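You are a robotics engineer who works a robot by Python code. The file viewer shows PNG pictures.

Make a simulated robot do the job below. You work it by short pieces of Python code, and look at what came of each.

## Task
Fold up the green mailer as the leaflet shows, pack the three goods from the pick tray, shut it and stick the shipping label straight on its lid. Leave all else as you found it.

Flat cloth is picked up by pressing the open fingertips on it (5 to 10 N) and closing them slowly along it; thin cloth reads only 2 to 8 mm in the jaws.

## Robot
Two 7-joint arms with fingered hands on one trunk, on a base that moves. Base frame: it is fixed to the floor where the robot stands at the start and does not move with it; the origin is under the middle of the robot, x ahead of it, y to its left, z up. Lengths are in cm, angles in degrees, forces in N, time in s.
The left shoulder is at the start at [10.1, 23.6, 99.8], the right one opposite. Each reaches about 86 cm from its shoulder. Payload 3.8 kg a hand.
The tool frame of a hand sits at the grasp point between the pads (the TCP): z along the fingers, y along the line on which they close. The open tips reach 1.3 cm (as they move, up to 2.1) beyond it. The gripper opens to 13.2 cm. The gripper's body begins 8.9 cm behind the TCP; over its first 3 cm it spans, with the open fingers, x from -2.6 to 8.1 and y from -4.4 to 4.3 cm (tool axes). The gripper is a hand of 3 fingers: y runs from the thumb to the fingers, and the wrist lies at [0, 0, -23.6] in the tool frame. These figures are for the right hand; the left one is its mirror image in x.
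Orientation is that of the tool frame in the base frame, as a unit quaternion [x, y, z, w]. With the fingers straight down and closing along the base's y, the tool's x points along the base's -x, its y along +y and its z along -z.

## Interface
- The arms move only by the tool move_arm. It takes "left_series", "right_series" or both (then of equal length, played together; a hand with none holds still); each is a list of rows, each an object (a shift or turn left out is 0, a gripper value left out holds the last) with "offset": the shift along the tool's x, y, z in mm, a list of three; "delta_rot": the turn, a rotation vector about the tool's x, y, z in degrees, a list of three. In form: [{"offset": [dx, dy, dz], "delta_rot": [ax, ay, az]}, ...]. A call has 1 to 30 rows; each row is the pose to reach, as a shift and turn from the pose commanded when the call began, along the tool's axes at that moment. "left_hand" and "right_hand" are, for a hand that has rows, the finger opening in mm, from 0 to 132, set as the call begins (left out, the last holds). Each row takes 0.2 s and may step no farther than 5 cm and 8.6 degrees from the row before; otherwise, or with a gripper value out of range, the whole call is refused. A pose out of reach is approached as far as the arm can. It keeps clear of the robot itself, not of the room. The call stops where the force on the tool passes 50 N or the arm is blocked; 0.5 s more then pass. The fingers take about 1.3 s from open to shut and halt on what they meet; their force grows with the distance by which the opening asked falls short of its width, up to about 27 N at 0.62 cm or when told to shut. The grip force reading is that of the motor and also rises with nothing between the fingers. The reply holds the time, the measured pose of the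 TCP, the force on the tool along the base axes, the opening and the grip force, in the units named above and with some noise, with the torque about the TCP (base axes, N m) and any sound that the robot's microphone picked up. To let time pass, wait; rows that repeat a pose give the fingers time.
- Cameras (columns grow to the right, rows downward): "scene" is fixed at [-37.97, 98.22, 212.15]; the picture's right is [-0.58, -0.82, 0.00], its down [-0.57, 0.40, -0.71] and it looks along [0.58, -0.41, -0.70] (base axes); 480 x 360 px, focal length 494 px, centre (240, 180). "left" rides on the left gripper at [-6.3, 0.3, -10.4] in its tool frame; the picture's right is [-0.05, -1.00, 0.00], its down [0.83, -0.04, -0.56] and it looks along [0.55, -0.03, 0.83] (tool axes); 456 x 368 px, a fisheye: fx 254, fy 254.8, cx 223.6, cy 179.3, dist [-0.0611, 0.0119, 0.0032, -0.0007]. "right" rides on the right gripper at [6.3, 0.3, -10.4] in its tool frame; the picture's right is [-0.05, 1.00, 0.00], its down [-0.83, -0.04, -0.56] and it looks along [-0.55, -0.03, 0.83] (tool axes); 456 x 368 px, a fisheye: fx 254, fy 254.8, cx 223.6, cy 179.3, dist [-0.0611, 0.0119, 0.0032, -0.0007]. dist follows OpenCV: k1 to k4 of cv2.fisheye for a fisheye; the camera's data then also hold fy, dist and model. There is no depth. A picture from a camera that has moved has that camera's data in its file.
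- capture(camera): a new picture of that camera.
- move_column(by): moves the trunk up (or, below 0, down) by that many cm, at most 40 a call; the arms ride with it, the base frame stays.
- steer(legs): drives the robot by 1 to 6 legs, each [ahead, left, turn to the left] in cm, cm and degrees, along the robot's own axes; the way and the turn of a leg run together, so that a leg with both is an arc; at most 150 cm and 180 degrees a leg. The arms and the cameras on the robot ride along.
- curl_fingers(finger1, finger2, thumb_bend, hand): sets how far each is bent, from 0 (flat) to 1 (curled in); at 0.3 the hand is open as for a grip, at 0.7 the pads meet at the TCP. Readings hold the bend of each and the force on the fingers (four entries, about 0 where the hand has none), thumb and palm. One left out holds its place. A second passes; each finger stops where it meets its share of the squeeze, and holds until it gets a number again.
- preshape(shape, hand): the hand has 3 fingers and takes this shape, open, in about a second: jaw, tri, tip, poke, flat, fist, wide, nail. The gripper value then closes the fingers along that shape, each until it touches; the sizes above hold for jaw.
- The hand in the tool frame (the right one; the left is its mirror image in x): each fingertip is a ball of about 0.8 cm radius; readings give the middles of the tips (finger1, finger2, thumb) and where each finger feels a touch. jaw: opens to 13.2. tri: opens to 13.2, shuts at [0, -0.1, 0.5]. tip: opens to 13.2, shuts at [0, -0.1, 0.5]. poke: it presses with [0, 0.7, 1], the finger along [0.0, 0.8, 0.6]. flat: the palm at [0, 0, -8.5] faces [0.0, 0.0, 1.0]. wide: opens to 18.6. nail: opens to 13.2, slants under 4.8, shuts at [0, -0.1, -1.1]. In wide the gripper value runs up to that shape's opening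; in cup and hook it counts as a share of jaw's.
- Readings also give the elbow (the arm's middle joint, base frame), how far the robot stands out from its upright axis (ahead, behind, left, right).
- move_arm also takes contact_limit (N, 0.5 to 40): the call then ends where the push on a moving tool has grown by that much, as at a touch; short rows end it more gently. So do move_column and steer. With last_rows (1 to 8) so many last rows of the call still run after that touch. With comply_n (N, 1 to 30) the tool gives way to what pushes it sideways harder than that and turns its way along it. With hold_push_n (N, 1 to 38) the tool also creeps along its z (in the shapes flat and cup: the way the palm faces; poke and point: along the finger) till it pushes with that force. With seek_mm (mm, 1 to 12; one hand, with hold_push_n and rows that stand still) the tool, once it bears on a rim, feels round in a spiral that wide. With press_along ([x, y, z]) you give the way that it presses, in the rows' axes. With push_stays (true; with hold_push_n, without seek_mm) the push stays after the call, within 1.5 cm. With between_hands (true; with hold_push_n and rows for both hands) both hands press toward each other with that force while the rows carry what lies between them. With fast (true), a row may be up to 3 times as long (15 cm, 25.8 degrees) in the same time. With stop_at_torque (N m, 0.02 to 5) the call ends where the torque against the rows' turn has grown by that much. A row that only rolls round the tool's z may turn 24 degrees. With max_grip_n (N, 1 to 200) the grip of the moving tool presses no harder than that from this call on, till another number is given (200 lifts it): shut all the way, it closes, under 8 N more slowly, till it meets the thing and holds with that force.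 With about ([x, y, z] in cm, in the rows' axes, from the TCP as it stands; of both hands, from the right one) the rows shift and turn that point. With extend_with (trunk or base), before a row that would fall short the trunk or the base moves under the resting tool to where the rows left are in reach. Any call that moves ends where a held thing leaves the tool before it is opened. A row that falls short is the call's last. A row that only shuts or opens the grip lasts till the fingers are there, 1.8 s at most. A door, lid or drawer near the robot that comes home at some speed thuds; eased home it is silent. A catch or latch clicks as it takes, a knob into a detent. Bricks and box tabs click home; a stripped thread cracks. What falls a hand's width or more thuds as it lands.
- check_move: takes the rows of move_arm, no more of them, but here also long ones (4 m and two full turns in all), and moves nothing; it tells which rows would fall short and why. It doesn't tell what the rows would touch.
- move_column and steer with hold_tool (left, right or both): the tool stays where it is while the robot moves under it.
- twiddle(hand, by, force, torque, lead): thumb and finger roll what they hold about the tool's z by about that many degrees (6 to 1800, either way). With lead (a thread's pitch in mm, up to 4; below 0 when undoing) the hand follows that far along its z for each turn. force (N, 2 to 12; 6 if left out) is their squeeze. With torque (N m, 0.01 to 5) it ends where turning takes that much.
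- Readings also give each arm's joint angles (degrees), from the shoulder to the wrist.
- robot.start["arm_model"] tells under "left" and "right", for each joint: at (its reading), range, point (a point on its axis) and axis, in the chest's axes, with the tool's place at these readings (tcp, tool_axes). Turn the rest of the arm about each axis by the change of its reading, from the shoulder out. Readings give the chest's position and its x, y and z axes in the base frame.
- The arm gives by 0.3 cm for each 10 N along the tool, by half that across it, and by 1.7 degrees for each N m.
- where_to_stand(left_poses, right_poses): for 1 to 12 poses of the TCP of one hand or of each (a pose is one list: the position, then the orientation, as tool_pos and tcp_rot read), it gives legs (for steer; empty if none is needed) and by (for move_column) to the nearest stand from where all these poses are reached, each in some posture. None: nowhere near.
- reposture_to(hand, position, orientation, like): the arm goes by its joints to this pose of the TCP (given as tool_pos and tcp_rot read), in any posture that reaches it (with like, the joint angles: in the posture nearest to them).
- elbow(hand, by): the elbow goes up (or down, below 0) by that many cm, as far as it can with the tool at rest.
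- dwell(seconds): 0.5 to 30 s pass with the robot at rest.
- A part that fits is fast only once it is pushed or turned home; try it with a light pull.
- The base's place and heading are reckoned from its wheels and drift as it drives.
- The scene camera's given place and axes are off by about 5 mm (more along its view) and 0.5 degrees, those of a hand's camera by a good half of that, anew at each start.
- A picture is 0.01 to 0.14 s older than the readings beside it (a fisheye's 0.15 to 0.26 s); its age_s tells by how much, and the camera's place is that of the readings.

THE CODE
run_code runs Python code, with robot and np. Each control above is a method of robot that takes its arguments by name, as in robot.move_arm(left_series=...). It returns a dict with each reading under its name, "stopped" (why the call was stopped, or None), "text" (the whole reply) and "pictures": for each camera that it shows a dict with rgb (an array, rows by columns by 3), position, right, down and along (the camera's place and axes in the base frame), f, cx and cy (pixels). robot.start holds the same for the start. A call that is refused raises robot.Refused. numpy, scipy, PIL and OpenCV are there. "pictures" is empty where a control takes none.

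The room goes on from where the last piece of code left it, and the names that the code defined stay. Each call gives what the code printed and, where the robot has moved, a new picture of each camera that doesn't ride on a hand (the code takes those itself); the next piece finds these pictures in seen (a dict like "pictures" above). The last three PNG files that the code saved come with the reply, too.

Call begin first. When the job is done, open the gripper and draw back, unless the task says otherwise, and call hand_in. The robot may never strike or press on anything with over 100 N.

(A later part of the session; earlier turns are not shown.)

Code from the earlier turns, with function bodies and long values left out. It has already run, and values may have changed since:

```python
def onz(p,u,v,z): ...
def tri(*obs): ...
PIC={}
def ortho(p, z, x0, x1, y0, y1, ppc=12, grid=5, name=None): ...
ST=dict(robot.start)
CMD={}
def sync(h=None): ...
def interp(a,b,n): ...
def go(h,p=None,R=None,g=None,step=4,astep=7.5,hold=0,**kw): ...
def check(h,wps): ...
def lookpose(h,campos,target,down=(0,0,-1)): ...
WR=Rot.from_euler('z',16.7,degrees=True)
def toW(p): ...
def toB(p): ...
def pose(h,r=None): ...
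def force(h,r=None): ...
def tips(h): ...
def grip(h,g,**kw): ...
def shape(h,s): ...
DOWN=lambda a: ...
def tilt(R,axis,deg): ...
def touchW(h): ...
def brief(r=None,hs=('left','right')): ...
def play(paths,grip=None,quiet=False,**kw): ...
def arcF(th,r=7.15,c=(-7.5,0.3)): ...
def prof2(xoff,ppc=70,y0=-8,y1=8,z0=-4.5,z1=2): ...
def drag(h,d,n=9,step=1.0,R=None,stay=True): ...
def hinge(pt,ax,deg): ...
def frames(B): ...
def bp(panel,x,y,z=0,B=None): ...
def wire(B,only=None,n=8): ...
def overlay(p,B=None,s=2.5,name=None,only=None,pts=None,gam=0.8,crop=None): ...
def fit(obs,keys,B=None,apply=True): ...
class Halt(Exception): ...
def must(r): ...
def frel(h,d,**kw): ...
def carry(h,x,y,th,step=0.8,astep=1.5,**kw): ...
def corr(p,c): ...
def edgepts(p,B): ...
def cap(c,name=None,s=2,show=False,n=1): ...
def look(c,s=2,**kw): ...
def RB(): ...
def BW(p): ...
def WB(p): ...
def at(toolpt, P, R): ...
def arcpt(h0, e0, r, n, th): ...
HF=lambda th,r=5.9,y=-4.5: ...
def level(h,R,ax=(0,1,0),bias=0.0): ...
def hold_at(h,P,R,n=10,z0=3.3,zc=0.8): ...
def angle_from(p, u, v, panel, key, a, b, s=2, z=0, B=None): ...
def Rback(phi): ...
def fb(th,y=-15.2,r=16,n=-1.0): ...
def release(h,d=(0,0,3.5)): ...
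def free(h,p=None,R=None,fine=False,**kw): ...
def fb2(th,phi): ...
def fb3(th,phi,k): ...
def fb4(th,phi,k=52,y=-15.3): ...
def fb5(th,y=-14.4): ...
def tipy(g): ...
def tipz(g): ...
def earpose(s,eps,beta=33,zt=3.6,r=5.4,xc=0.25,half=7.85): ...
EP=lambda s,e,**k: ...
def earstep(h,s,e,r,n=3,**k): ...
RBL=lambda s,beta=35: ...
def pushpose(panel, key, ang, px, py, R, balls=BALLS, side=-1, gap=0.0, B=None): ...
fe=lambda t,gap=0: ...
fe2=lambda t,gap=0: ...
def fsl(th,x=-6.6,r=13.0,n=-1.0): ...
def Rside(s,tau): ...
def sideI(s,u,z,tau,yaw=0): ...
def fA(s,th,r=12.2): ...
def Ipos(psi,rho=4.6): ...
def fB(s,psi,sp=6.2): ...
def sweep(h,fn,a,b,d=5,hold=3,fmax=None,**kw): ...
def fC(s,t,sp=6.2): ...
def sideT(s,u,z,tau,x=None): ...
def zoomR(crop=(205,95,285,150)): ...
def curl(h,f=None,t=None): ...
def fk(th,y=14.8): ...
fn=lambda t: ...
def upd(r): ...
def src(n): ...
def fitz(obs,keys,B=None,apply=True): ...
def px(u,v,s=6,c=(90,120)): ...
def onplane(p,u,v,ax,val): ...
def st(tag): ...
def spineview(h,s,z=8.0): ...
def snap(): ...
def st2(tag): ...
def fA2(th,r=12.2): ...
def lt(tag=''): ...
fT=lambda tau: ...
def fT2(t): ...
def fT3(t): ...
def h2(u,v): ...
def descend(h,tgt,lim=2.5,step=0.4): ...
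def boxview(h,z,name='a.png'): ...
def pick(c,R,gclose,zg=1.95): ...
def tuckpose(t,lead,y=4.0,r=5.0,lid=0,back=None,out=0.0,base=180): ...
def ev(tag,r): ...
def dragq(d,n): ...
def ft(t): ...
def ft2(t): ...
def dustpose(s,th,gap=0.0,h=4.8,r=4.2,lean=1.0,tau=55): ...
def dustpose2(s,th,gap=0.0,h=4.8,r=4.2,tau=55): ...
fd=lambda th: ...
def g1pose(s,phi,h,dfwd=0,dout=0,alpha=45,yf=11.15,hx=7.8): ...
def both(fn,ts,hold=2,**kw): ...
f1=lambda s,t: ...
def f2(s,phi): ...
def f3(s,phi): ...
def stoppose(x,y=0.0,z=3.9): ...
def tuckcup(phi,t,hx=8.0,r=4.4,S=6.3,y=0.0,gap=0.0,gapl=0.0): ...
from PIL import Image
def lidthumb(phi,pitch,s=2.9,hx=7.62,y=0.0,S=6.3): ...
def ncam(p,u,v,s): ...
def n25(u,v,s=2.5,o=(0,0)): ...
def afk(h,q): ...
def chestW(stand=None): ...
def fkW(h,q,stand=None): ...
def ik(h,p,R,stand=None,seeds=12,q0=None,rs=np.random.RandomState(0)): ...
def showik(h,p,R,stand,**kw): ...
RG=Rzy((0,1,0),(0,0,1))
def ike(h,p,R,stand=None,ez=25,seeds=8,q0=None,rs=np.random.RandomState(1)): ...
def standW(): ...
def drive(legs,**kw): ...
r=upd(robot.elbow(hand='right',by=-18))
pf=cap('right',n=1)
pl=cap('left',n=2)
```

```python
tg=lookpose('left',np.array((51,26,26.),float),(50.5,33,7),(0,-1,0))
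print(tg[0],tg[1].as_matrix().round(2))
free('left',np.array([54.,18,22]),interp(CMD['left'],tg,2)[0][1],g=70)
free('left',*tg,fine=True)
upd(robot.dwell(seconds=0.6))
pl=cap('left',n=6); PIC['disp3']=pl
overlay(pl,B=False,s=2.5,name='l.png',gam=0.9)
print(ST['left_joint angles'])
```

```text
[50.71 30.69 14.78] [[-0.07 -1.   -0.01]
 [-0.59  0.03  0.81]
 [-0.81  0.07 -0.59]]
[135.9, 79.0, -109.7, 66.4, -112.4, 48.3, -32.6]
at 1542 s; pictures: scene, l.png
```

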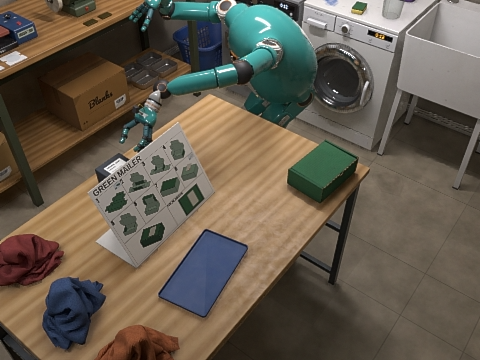

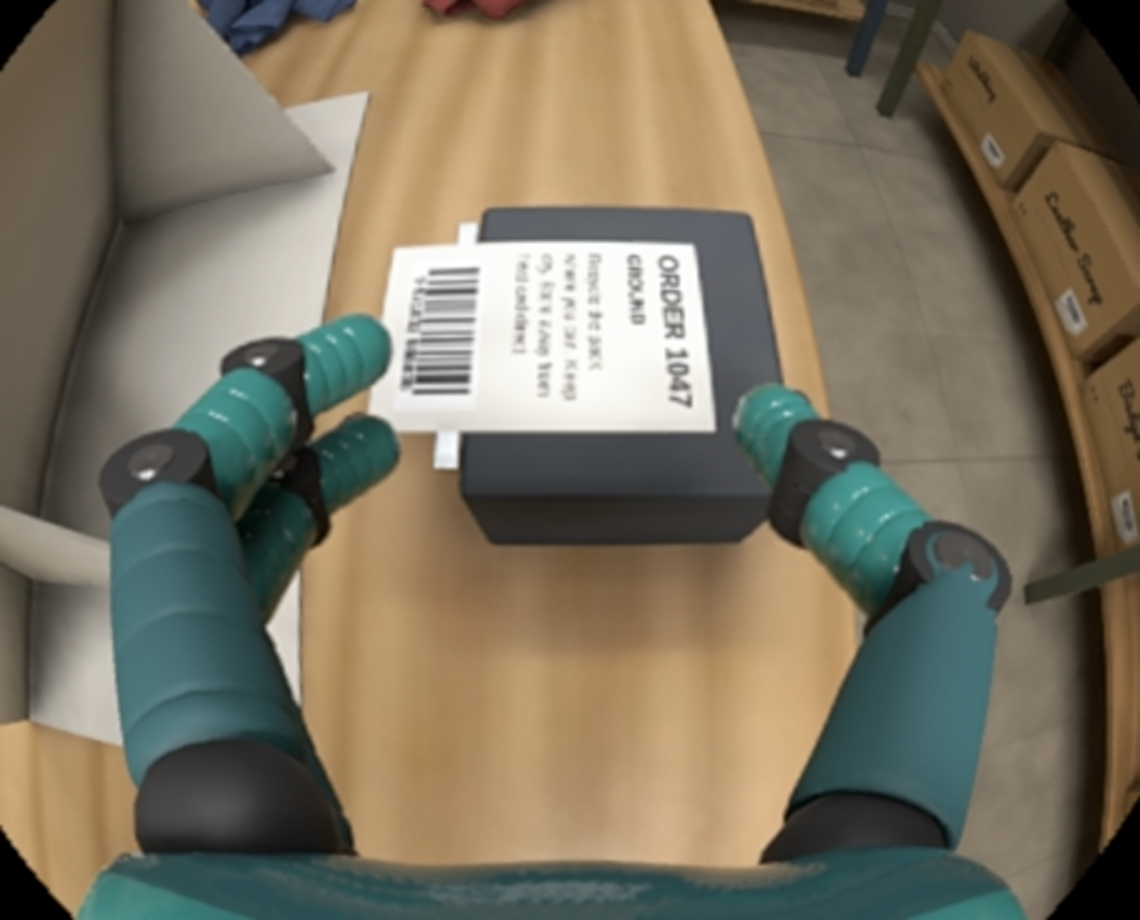

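```python
tg=lookpose('left',np.array((45,17,17.),float),(47,30,2),(0,-1,-0.2))
print(tg[0],tg[1].as_matrix().round(2))
tg=lookpose('left',np.array((46,15,17.),float),(47,34,4),(0,-1,-0.2))
print(tg[0],tg[1].as_matrix().round(2))
check('left',[tg])
free('left',tg[0]+[0,0,4],tg[1]); free('left',*tg,fine=True)
upd(robot.dwell(seconds=0.6))
pl=cap('left',n=6); PIC['disp4']=pl
overlay(pl,B=False,s=2.5,name='l.png',gam=0.9)
overlay(pl,B=False,s=7,name='c.png',gam=0.9,crop=(180,90,320,200))
overlay(PIC['disp3'],B=False,s=6,name='d.png',gam=0.9,crop=(140,75,320,225))
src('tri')
```

```text
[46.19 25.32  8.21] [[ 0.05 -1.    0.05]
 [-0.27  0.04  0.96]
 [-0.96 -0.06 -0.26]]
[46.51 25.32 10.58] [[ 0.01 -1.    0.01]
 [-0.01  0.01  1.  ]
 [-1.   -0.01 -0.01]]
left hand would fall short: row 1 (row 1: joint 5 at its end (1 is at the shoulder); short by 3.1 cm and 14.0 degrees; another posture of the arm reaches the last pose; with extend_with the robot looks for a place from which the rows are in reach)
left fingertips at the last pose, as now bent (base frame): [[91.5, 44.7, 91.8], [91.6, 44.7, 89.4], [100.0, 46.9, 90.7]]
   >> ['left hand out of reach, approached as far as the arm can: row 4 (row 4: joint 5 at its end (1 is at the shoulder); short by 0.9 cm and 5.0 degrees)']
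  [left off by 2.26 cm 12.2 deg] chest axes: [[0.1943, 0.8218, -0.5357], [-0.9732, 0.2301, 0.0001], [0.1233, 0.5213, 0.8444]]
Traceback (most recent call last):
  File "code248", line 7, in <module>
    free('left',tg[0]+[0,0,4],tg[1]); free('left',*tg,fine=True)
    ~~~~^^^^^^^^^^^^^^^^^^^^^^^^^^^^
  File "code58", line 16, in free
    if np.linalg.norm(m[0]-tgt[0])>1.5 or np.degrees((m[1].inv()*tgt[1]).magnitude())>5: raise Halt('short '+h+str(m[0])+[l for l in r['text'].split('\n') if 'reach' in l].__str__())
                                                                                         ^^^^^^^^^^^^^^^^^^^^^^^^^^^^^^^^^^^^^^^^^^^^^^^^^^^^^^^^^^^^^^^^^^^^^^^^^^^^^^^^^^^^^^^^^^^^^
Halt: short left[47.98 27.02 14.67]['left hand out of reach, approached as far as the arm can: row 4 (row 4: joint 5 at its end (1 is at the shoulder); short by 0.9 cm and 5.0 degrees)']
at 1543 s; pictures: scene
```

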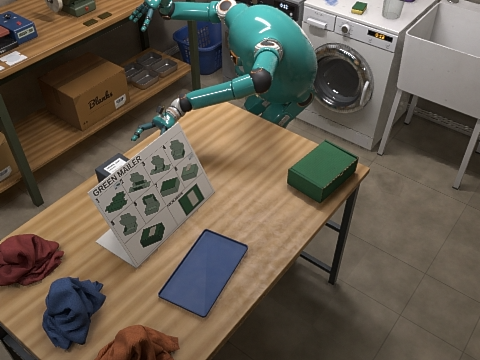

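```python
sync('left')
upd(robot.dwell(seconds=0.6))
pl=cap('left',n=6); PIC['disp4']=pl
print(ST['left_joint angles'],pl['position'])
overlay(pl,B=False,s=2.5,name='l.png',gam=0.9)
overlay(pl,B=False,s=6,name='c.png',gam=0.9,crop=(160,130,330,260))
overlay(PIC['disp3'],B=False,s=6,name='d.png',gam=0.9,crop=(140,75,320,225))
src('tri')
```

```text
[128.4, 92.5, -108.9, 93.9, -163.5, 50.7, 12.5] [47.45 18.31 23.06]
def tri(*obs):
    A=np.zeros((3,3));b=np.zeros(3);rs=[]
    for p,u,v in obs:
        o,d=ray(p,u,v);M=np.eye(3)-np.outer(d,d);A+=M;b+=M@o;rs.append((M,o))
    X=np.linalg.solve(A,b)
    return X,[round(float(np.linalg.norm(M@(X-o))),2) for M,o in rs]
at 1543 s; pictures: scene, l.png, c.png, d.png
```

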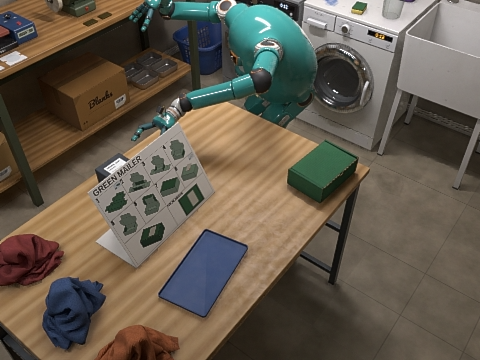

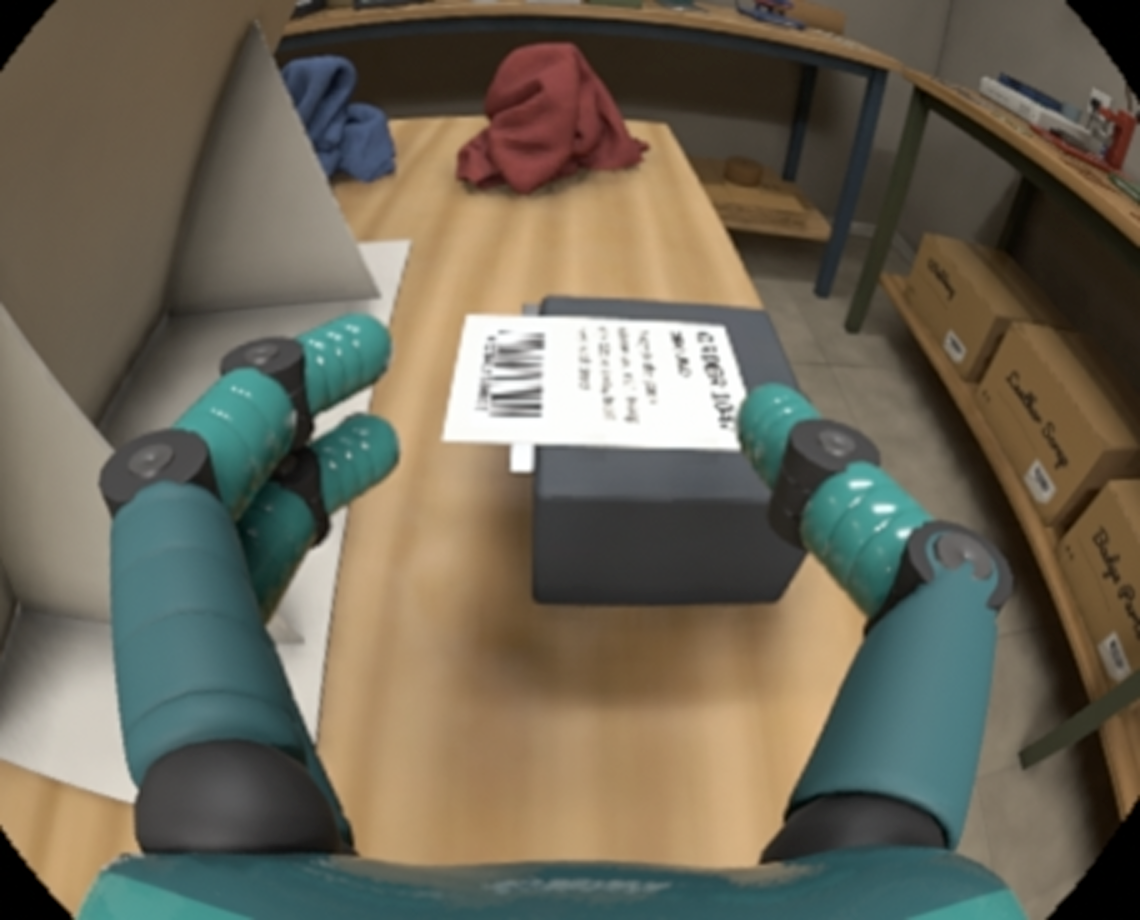

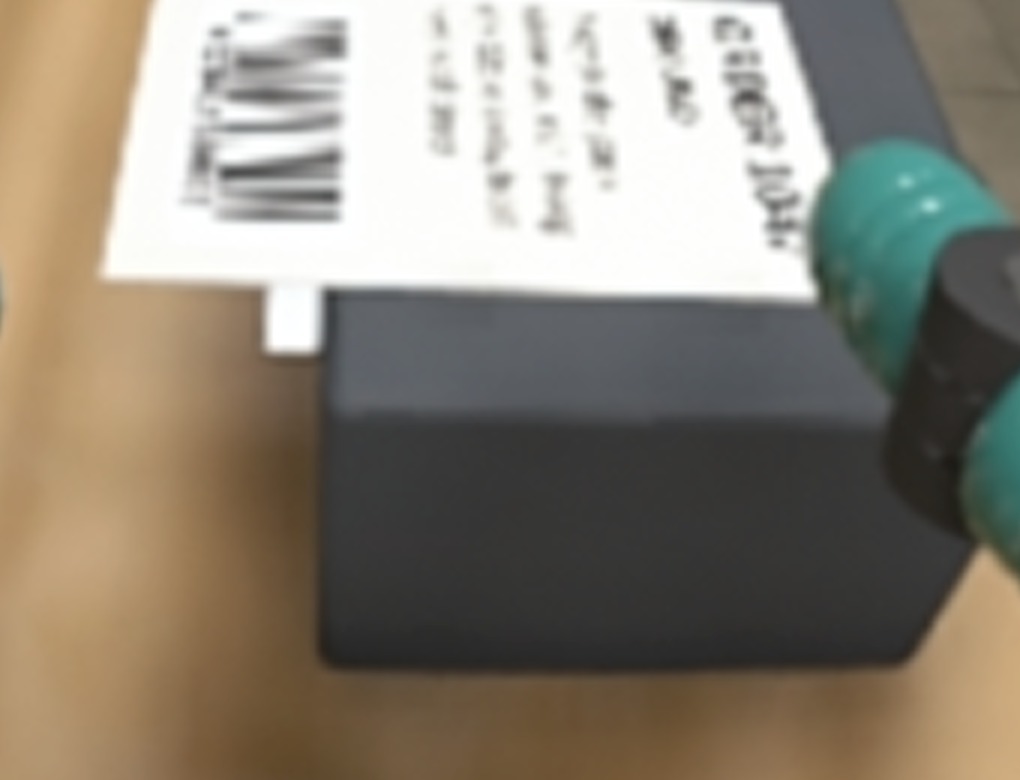

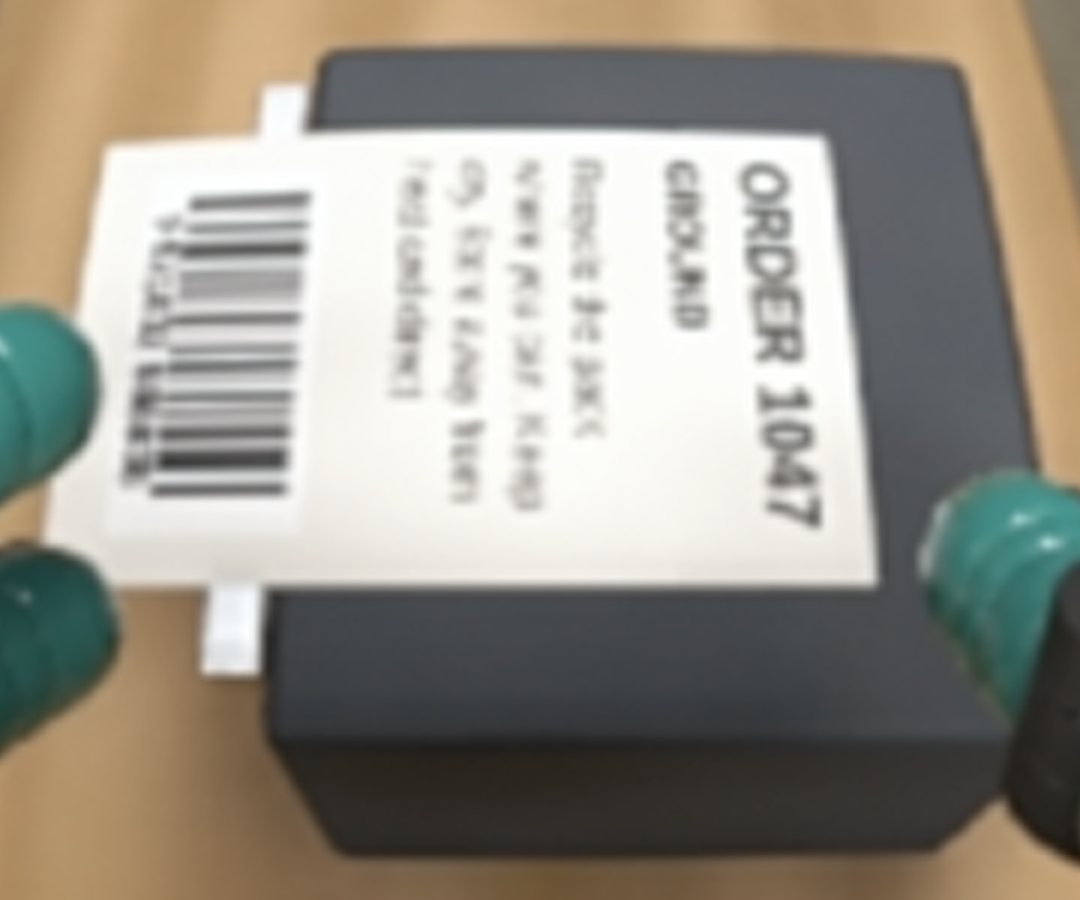

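```python
p2,p3,p4=PIC['disp2'],PIC['disp3'],PIC['disp4']
d3=lambda u,v:(p3,*n25(u,v,6,(140,75))); d4=lambda u,v:(p4,*n25(u,v)); d2=lambda u,v:(p2,*n25(u,v,2))
for nm,obs in [('free far',[d3(106,146),d4(466,315),d2(457,25)]),('free near',[d4(443,439),d2(405,31)]),('top far',[d3(826,134),d4(722,326),d2(514,123)]),('top near',[d3(879,585),d2(471,146)]),
               ('lip near',[d3(201,675),d4(511,471)]),('lip far',[d3(263,86),d4(524,305)]),('blk bot',[d3(340,856),d4(534,601),d2(356,106)]),('blk bot2',[d3(938,848),d4(778,601),d2(411,208)])]:
    print(nm,*tri(*obs))
for z in (6.8,7.0,7.2):
    print(z,[onz(*o,z)[:2].round(2) for o in [d3(106,146),d3(826,134),d3(879,585),d3(201,675),d3(263,86),d4(466,315),d4(443,439),d4(511,471)]])
ortho(p3,7.0,40,62,28,47,ppc=40,grid=1,name='o.png')
```

```text
free far [44.41 40.58  7.84] [0.07, 0.17, 0.23]
free near [44.08 34.14  6.92] [0.07, 0.07]
top far [55.47 40.64  7.76] [0.07, 0.12, 0.17]
top near [55.63 33.32  7.37] [0.14, 0.14]
lip near [46.61 32.03  7.58] [0.03, 0.03]
lip far [46.68 41.85  7.52] [0.02, 0.02]
blk bot [47.59 31.24  0.53] [0.07, 0.2, 0.21]
blk bot2 [58.1  31.29  0.12] [0.1, 0.05, 0.14]
6.8 [array([43.99, 41.38]), array([55.69, 41.34]), array([55.63, 33.51]), array([46.45, 32.29]), array([46.53, 42.47]), array([44.02, 42.07]), array([44. , 34.2]), array([46.53, 32.75])]
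7.0 [array([44.06, 41.22]), array([55.64, 41.17]), array([55.58, 33.43]), array([46.5 , 32.22]), array([46.58, 42.29]), array([44.06, 41.78]), array([44.04, 34.01]), array([46.55, 32.57])]
7.2 [array([44.13, 41.05]), array([55.59, 41.01]), array([55.53, 33.34]), array([46.55, 32.15]), array([46.63, 42.12]), array([44.11, 41.49]), array([44.09, 33.81]), array([46.56, 32.39])]
at 1543 s; pictures: o.png
```

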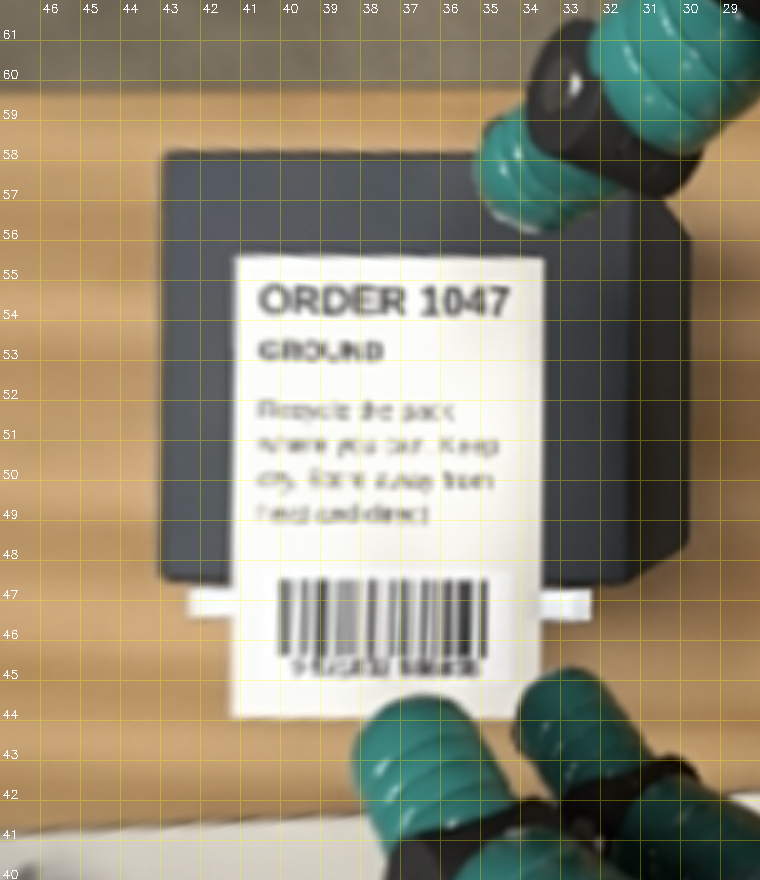

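```python
free('left',np.array([54.,8,26]),CMD['left'][1],g=30)
P0=np.array([54.,10,27]); R0=tilt(RG,(1,0,0),-10)
qs=ike('left',P0,R0,None,ez=30,q0=np.array([110,75,-112,63,-13,-45,139.]))
print(ST['left_joint angles'])
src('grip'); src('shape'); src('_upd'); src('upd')
```

```text
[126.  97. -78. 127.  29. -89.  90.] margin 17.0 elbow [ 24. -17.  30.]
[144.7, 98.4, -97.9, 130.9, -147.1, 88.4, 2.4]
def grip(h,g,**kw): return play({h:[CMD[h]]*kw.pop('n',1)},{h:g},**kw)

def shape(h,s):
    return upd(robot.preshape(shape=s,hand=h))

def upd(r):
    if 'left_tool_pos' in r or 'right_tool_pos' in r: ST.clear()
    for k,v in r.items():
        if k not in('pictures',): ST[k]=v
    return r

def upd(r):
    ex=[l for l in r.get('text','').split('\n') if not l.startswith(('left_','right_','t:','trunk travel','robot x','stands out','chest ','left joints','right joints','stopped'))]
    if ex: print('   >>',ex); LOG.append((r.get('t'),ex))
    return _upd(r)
at 1545 s; pictures: scene
```

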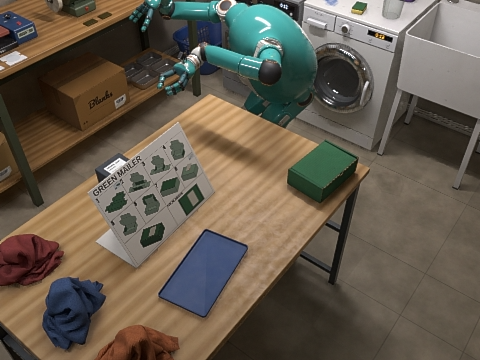

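```python
def repost(h,p,R,like):
    r=upd(robot.reposture_to(hand=h,position=toB(p).tolist(),orientation=(WR*R).as_quat().tolist(),like=[float(x) for x in like])); sync(h)
    print(r['stopped'],pose(h)[0],ST[h+'_joint angles'],toW(ST[h+'_elbow'])); return r
repost('left',P0,R0,qs[0])
ims=[]
for s in ('tri','tip'):
    shape('left',s)
    for g in (30,15,0):
        play({'left':[CMD['left']]*(8 if g!=15 else 5)},{'left':g},quiet=True,max_grip_n=6)
        print(s,g,ST['left_width'],ST['left_fingertips'],ST['left_finger forces'],ST['left_bend'])
    upd(robot.dwell(seconds=1.0)); print(s,ST['left_width'],ST['left_fingertips'],ST['left_finger forces'],ST['left_grip_force'])
    ims.append(overlay(cap('left'),B=False,s=3,crop=(80,110,380,290)))
Image.fromarray(np.vstack(ims)).save('c.png')
```

```text
None [53.93 10.03 26.95] [124.7, 96.9, -75.3, 127.1, 29.4, -89.2, 88.5] [ 24.19 -16.66  29.59]
tri 30 3.03 [[-1.21, 2.18, 0.54], [1.18, 2.21, 0.46], [0.04, -2.36, 0.34]] [0.1, 0.0, 0.0, 0.1, 0.0, 0.1] [0.61, 0.61, 0.61]
tri 15 1.39 [[-1.19, 1.48, 0.44], [1.22, 1.56, 0.56], [-0.03, -1.71, 0.44]] [0.1, 0.1, 0.0, 0.1, 0.1, 0.0] [0.65, 0.65, 0.66]
tri 0 0.0 [[-1.14, 0.46, 0.48], [1.17, 0.45, 0.57], [-0.03, -0.42, 0.27]] [0.1, 0.0, 0.0, 0.1, 0.0, 0.0] [0.71, 0.71, 0.7]
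tri 0.0 [[-1.14, 0.46, 0.48], [1.17, 0.45, 0.57], [-0.03, -0.42, 0.27]] [0.0, 0.1, 0.1, 0.0, 0.1, 0.0] 6.1
tip 30 2.95 [[-1.21, 2.17, 0.57], [1.17, 2.32, 0.5], [-0.05, -2.37, 0.38]] [0.1, 0.1, 0.0, 0.0, 0.0, 0.0] [0.61, 0.61, 0.61]
tip 15 1.43 [[-1.2, 1.5, 0.51], [1.12, 1.5, 0.53], [-0.01, -1.62, 0.42]] [0.1, 0.0, 0.0, 0.0, 0.0, 0.0] [0.66, 0.66, 0.66]
tip 0 0.0 [[-1.16, 0.38, 0.55], [1.17, 0.41, 0.36], [-0.09, -0.38, 0.29]] [0.0, 0.0, 0.1, 0.0, 0.1, 0.0] [0.72, 0.72, 0.7]
tip 0.0 [[-1.16, 0.38, 0.55], [1.17, 0.41, 0.36], [-0.09, -0.38, 0.29]] [0.0, 0.1, 0.1, 0.1, 0.1, 0.0] 6.6
at 1570 s; pictures: scene, c.png
```

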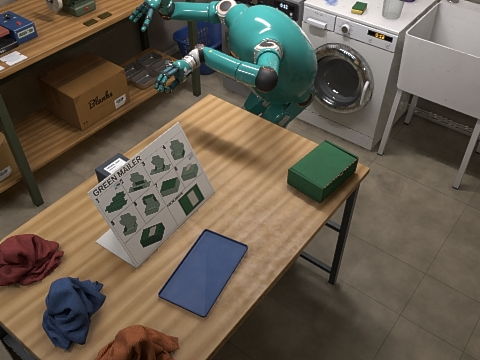

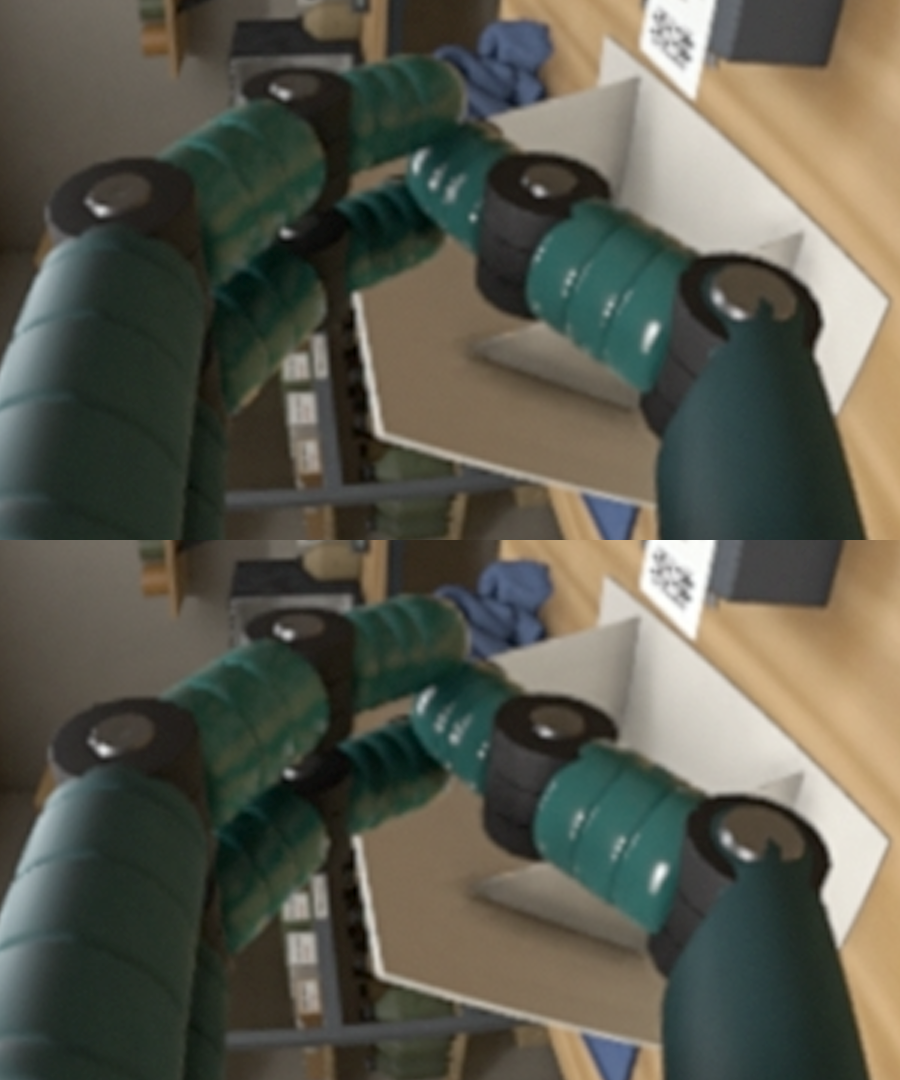

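```python
shape('left','jaw'); grip('left',24,n=3,quiet=True)
RGp=tilt(RG,(1,0,0),-2)
wl=[(np.array([47.,18,17]),tilt(RG,(1,0,0),-6)),(np.array([45.6,25,10]),RGp),(np.array([45.6,26,7.5]),RGp),(np.array([45.6,34.6,7.5]),RGp)]
check('left',wl)
for w in wl[:2]:
    free('left',*w); print(pose('left')[0],ST['left_joint angles'],toW(ST['left_elbow']),force('left'))
upd(robot.dwell(seconds=0.5))
pl=cap('left',n=4); PIC['disp5']=pl
LAB=np.array([(44.25,33.2,7.5),(44.25,40.8,7.5),(55.5,40.8,7.5),(55.5,33.2,7.5),(46.6,32.03,7.5)])
overlay(pl,B=False,s=2.5,name='l.png',gam=0.8,pts=LAB)
```

```text
every row is in reach
left fingertips at the last pose, as now bent (base frame): [[93.3, 55.0, 89.5], [91.0, 54.3, 89.5], [92.2, 54.4, 85.5]]
[47.04 17.95 17.2 ] [106.7, 103.0, -82.5, 118.1, 7.2, -68.5, 104.2] [ 21.18 -18.33  26.8 ] [ 0.01 -0.32  0.3 ]
[45.6  25.04 10.  ] [96.8, 93.2, -84.7, 98.8, -8.3, -60.3, 117.8] [ 24.08 -15.29  23.45] [-0.11 -0.38 -0.2 ]
at 1577 s; pictures: scene, l.png
```

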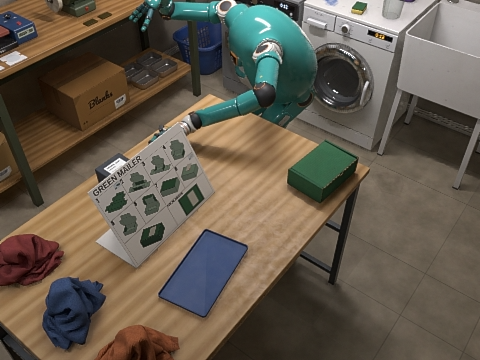

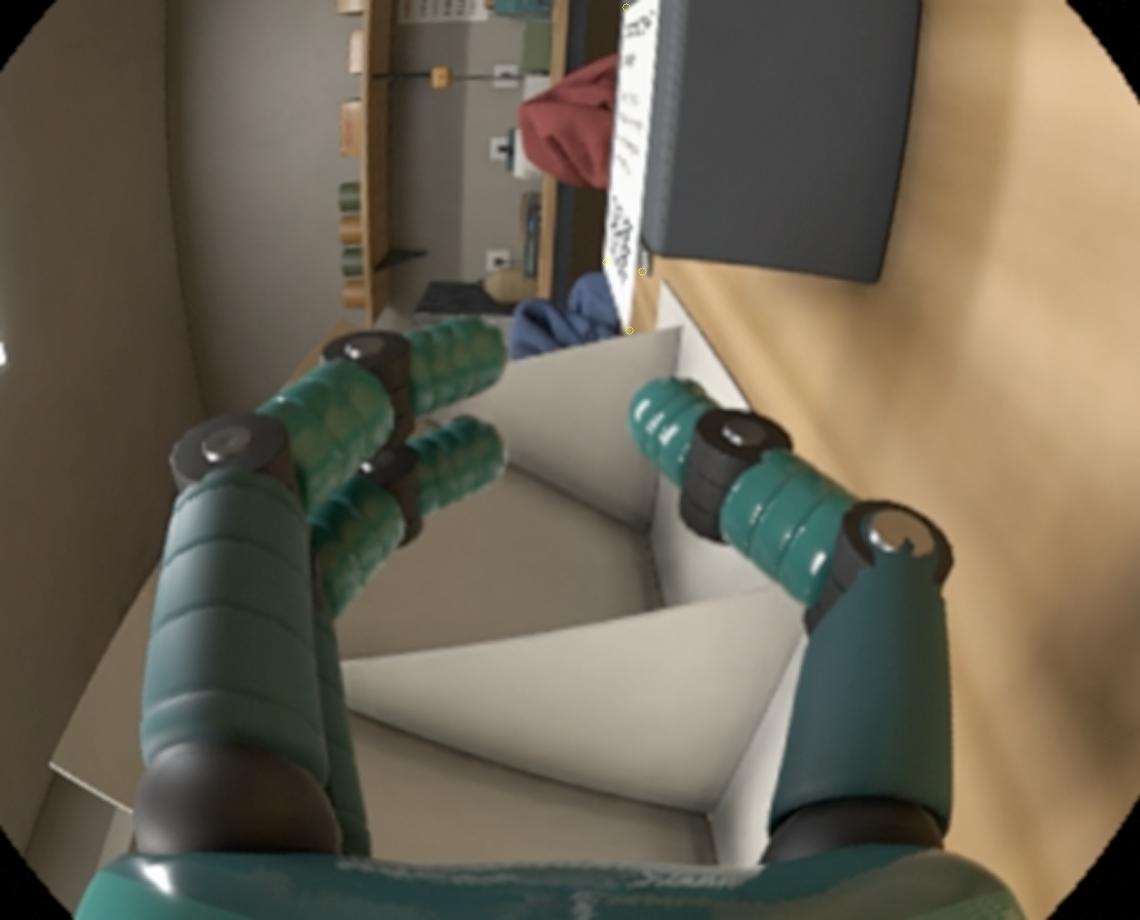

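```python
r=descend('left',(np.array([45.6,26.5,7.55]),RGp),lim=3,step=0.6); print(r['stopped'])
r=descend('left',(np.array([45.6,30.5,7.55]),RGp),lim=3,step=0.6); print(r['stopped'])
free('left',np.array([45.6,30.5,7.55]),RGp,fine=True)
print(pose('left')[0],ST['left_joint angles'],toW(ST['left_elbow']),force('left'),tips('left'))
upd(robot.dwell(seconds=0.5))
pl=cap('left',n=5); PIC['disp6']=pl
overlay(pl,B=False,s=2.5,name='l.png',gam=0.8,pts=list(LAB)+list(tips('left')))
overlay(pl,B=False,s=7,name='c.png',gam=0.7,crop=(160,70,300,200))
```

```text
None
None
[45.67 30.56  7.59] [94.1, 84.3, -83.8, 81.6, -11.3, -52.6, 120.8] [ 27.46 -13.24  20.89] [-0.   -0.25 -0.08] [[46.8  31.12  9.58]
 [44.46 31.13  9.54]
 [45.67 30.91  5.45]]
at 1582 s; pictures: scene, l.png, c.png
```

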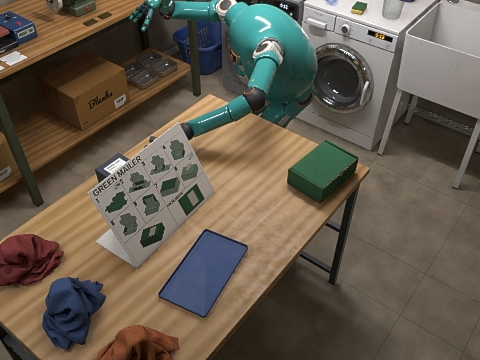

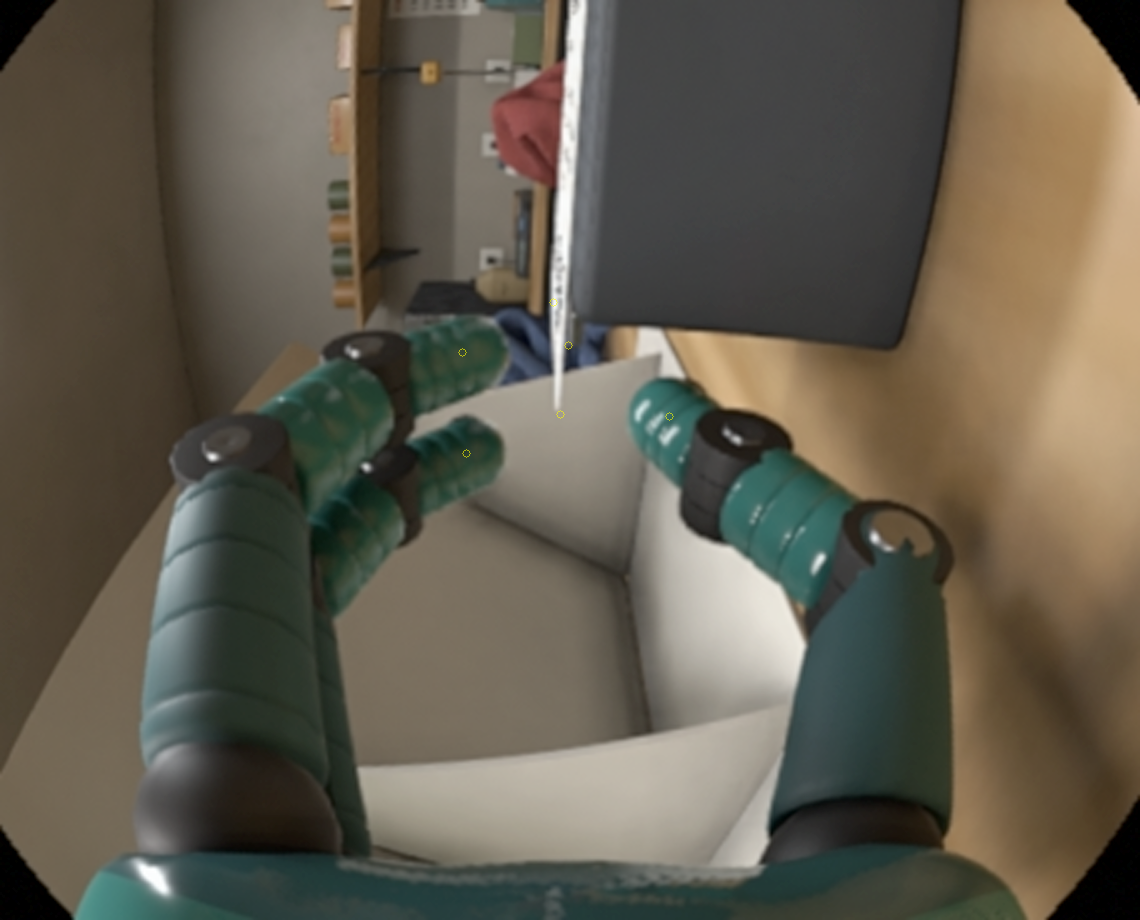

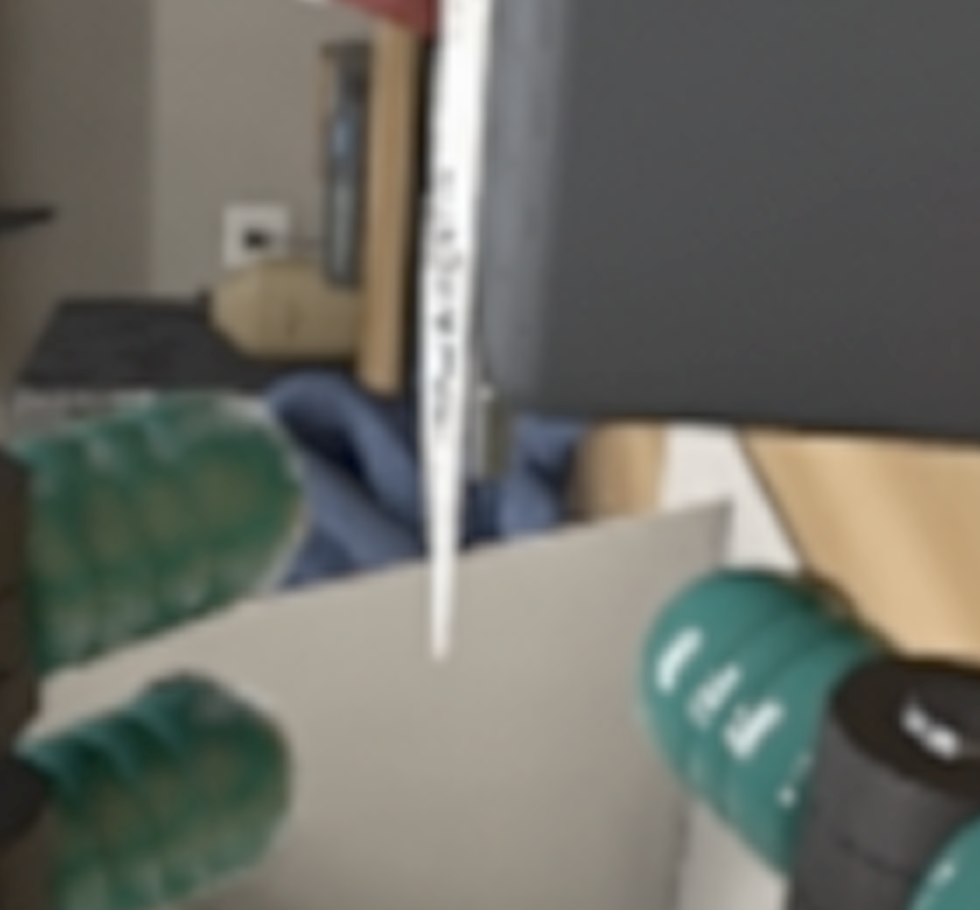

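```python
p5,p6=PIC['disp5'],PIC['disp6']
print(tri((p6,*n25(439,660,7,(160,70))),(p5,*n25(629,331)),d4(443,439)))
print(tri((p6,*n25(490,478,7,(160,70))),d4(511,471),d3(201,675)))
r=descend('left',(np.array([45.75,34.5,7.6]),RGp),lim=2,step=0.4); print(r['stopped'])
free('left',np.array([45.78,34.5,7.6]),RGp,fine=True)
grip('left',12,n=3,quiet=True)
print(pose('left')[0],force('left'),tips('left'),ST['left_finger forces'])
upd(robot.dwell(seconds=0.5))
pl=cap('left',n=5); PIC['disp7']=pl
overlay(pl,B=False,s=7,name='c.png',gam=0.7,crop=(160,90,300,220),pts=list(LAB)+list(tips('left')))
```

```text
(array([44.15, 33.49,  7.52]), [0.06, 0.06, 0.0])
(array([46.57, 32.14,  7.39]), [0.03, 0.07, 0.05])
None
[45.84 34.43  7.62] [ 0.02 -0.07  0.13] [[46.99 34.96  9.09]
 [44.64 34.95  9.02]
 [45.86 34.78  6.1 ]] [0.0, 0.1, 0.0, 0.0, 0.0, 0.0]
at 1587 s; pictures: scene, c.png
```

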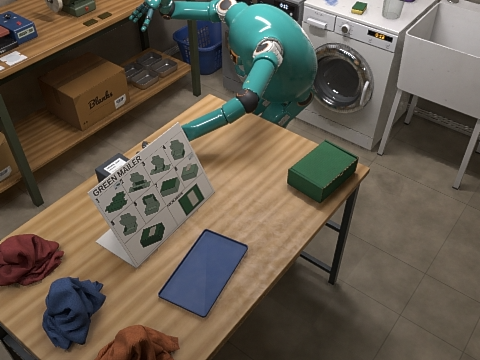

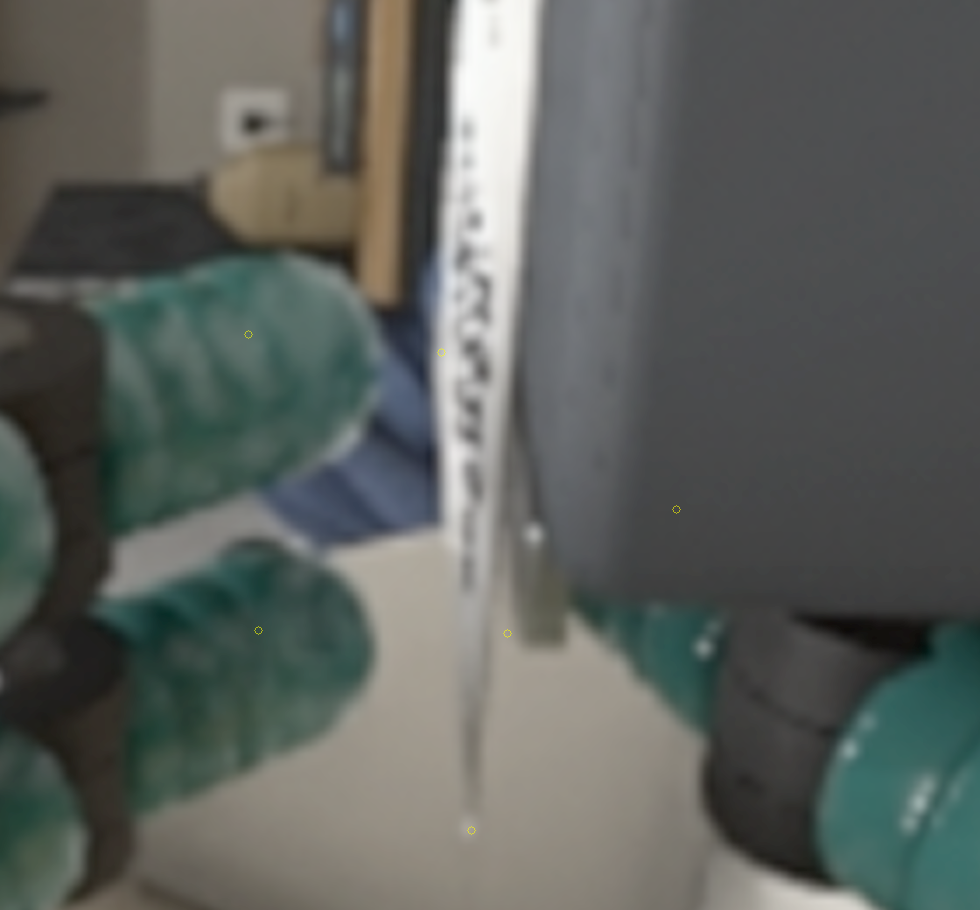

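```python
frel('left',(-0.12,0.25,-0.03)) if False else go('left',CMD['left'][0]+[-0.12,0.25,-0.03],quiet=True,hold=1)
print(pose('left')[0],tips('left'))
r=play({'left':[CMD['left']]*8},{'left':0},max_grip_n=5)
upd(robot.dwell(seconds=0.8))
print(ST['left_width'],ST['left_grip_force'],ST['left_finger forces'],force('left'),tips('left'),touchW('left'),ST['left_fingertips'])
pl=cap('left',n=5); PIC['disp8']=pl
overlay(pl,B=False,s=2.5,name='l.png',gam=0.8)
overlay(pl,B=False,s=7,name='c.png',gam=0.7,crop=(160,90,300,220))
```

```text
[45.59 34.73  7.74] [[46.74 35.26  9.21]
 [44.39 35.25  9.14]
 [45.62 35.08  6.22]]
L p [45.57 34.73  7.73] z [ 0.    1.   -0.03] y [-0.    0.03  1.  ] F [0.  0.  0.2] w 0.0 ff [2.3, 2.4, 4.6, 0.1] T [array([46.8 , 35.32,  7.77]), array([44.44, 35.3 ,  7.71]), array([45.52, 35.14,  7.75])]
0.0 5.0 [2.4, 2.3, 0.1, 0.1, 4.7, 0.0] [-0.33  0.29  0.2 ] [[46.77 35.18  8.35]
 [44.38 35.26  8.47]
 [45.55 35.07  6.98]] [array([46.76, 35.28,  7.77]), array([44.49, 35.29,  7.7 ]), array([45.63, 35.21,  7.75])] [[-1.19, 0.63, 0.44], [1.2, 0.76, 0.51], [0.03, -0.74, 0.37]]
at 1591 s; pictures: scene, l.png, c.png
```

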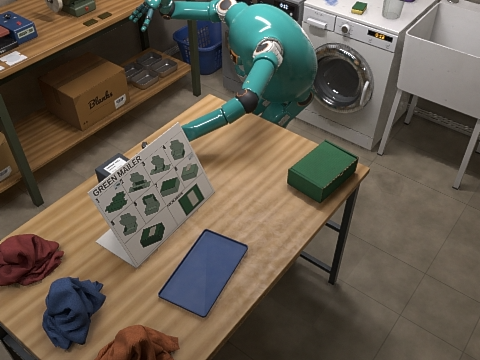

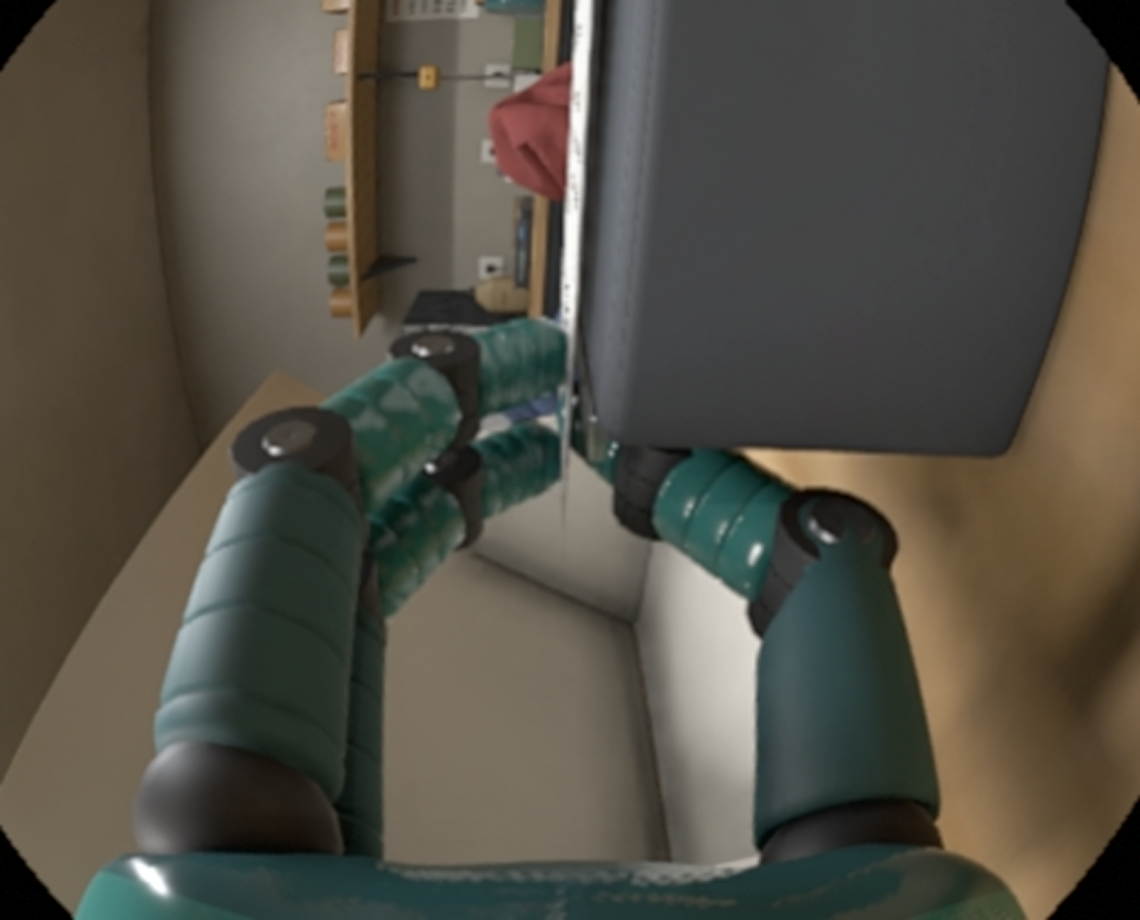

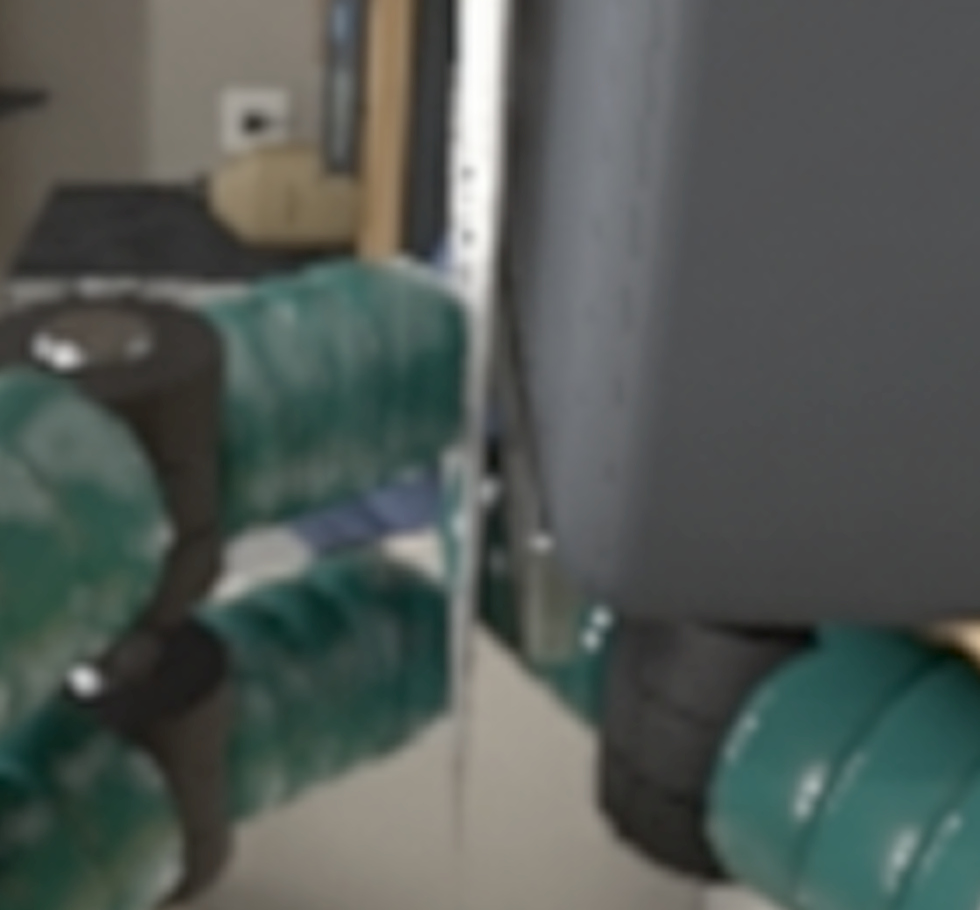

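```python
r=descend('left',(CMD['left'][0]+[-0.5,0,1.5],RGp),lim=3,step=0.2); print(r['stopped'])
upd(robot.dwell(seconds=0.8))
print(pose('left')[0],ST['left_width'],ST['left_finger forces'],force('left'),touchW('left'),ST['left_fingertips'])
pl=cap('left',n=3); PIC['disp9']=pl
overlay(pl,B=False,s=2.5,name='l.png',gam=0.8)
```

```text
None
[44.93 34.77  9.19] 0.0 [2.2, 2.3, 0.1, 0.0, 4.6, 0.0] [0.1  0.03 0.03] [array([46.09, 35.24,  9.28]), array([43.91, 35.22,  9.24]), array([44.88, 35.21,  9.19])] [[-1.19, 0.63, 0.44], [1.2, 0.76, 0.51], [0.03, -0.74, 0.37]]
at 1594 s; pictures: scene, l.png
```

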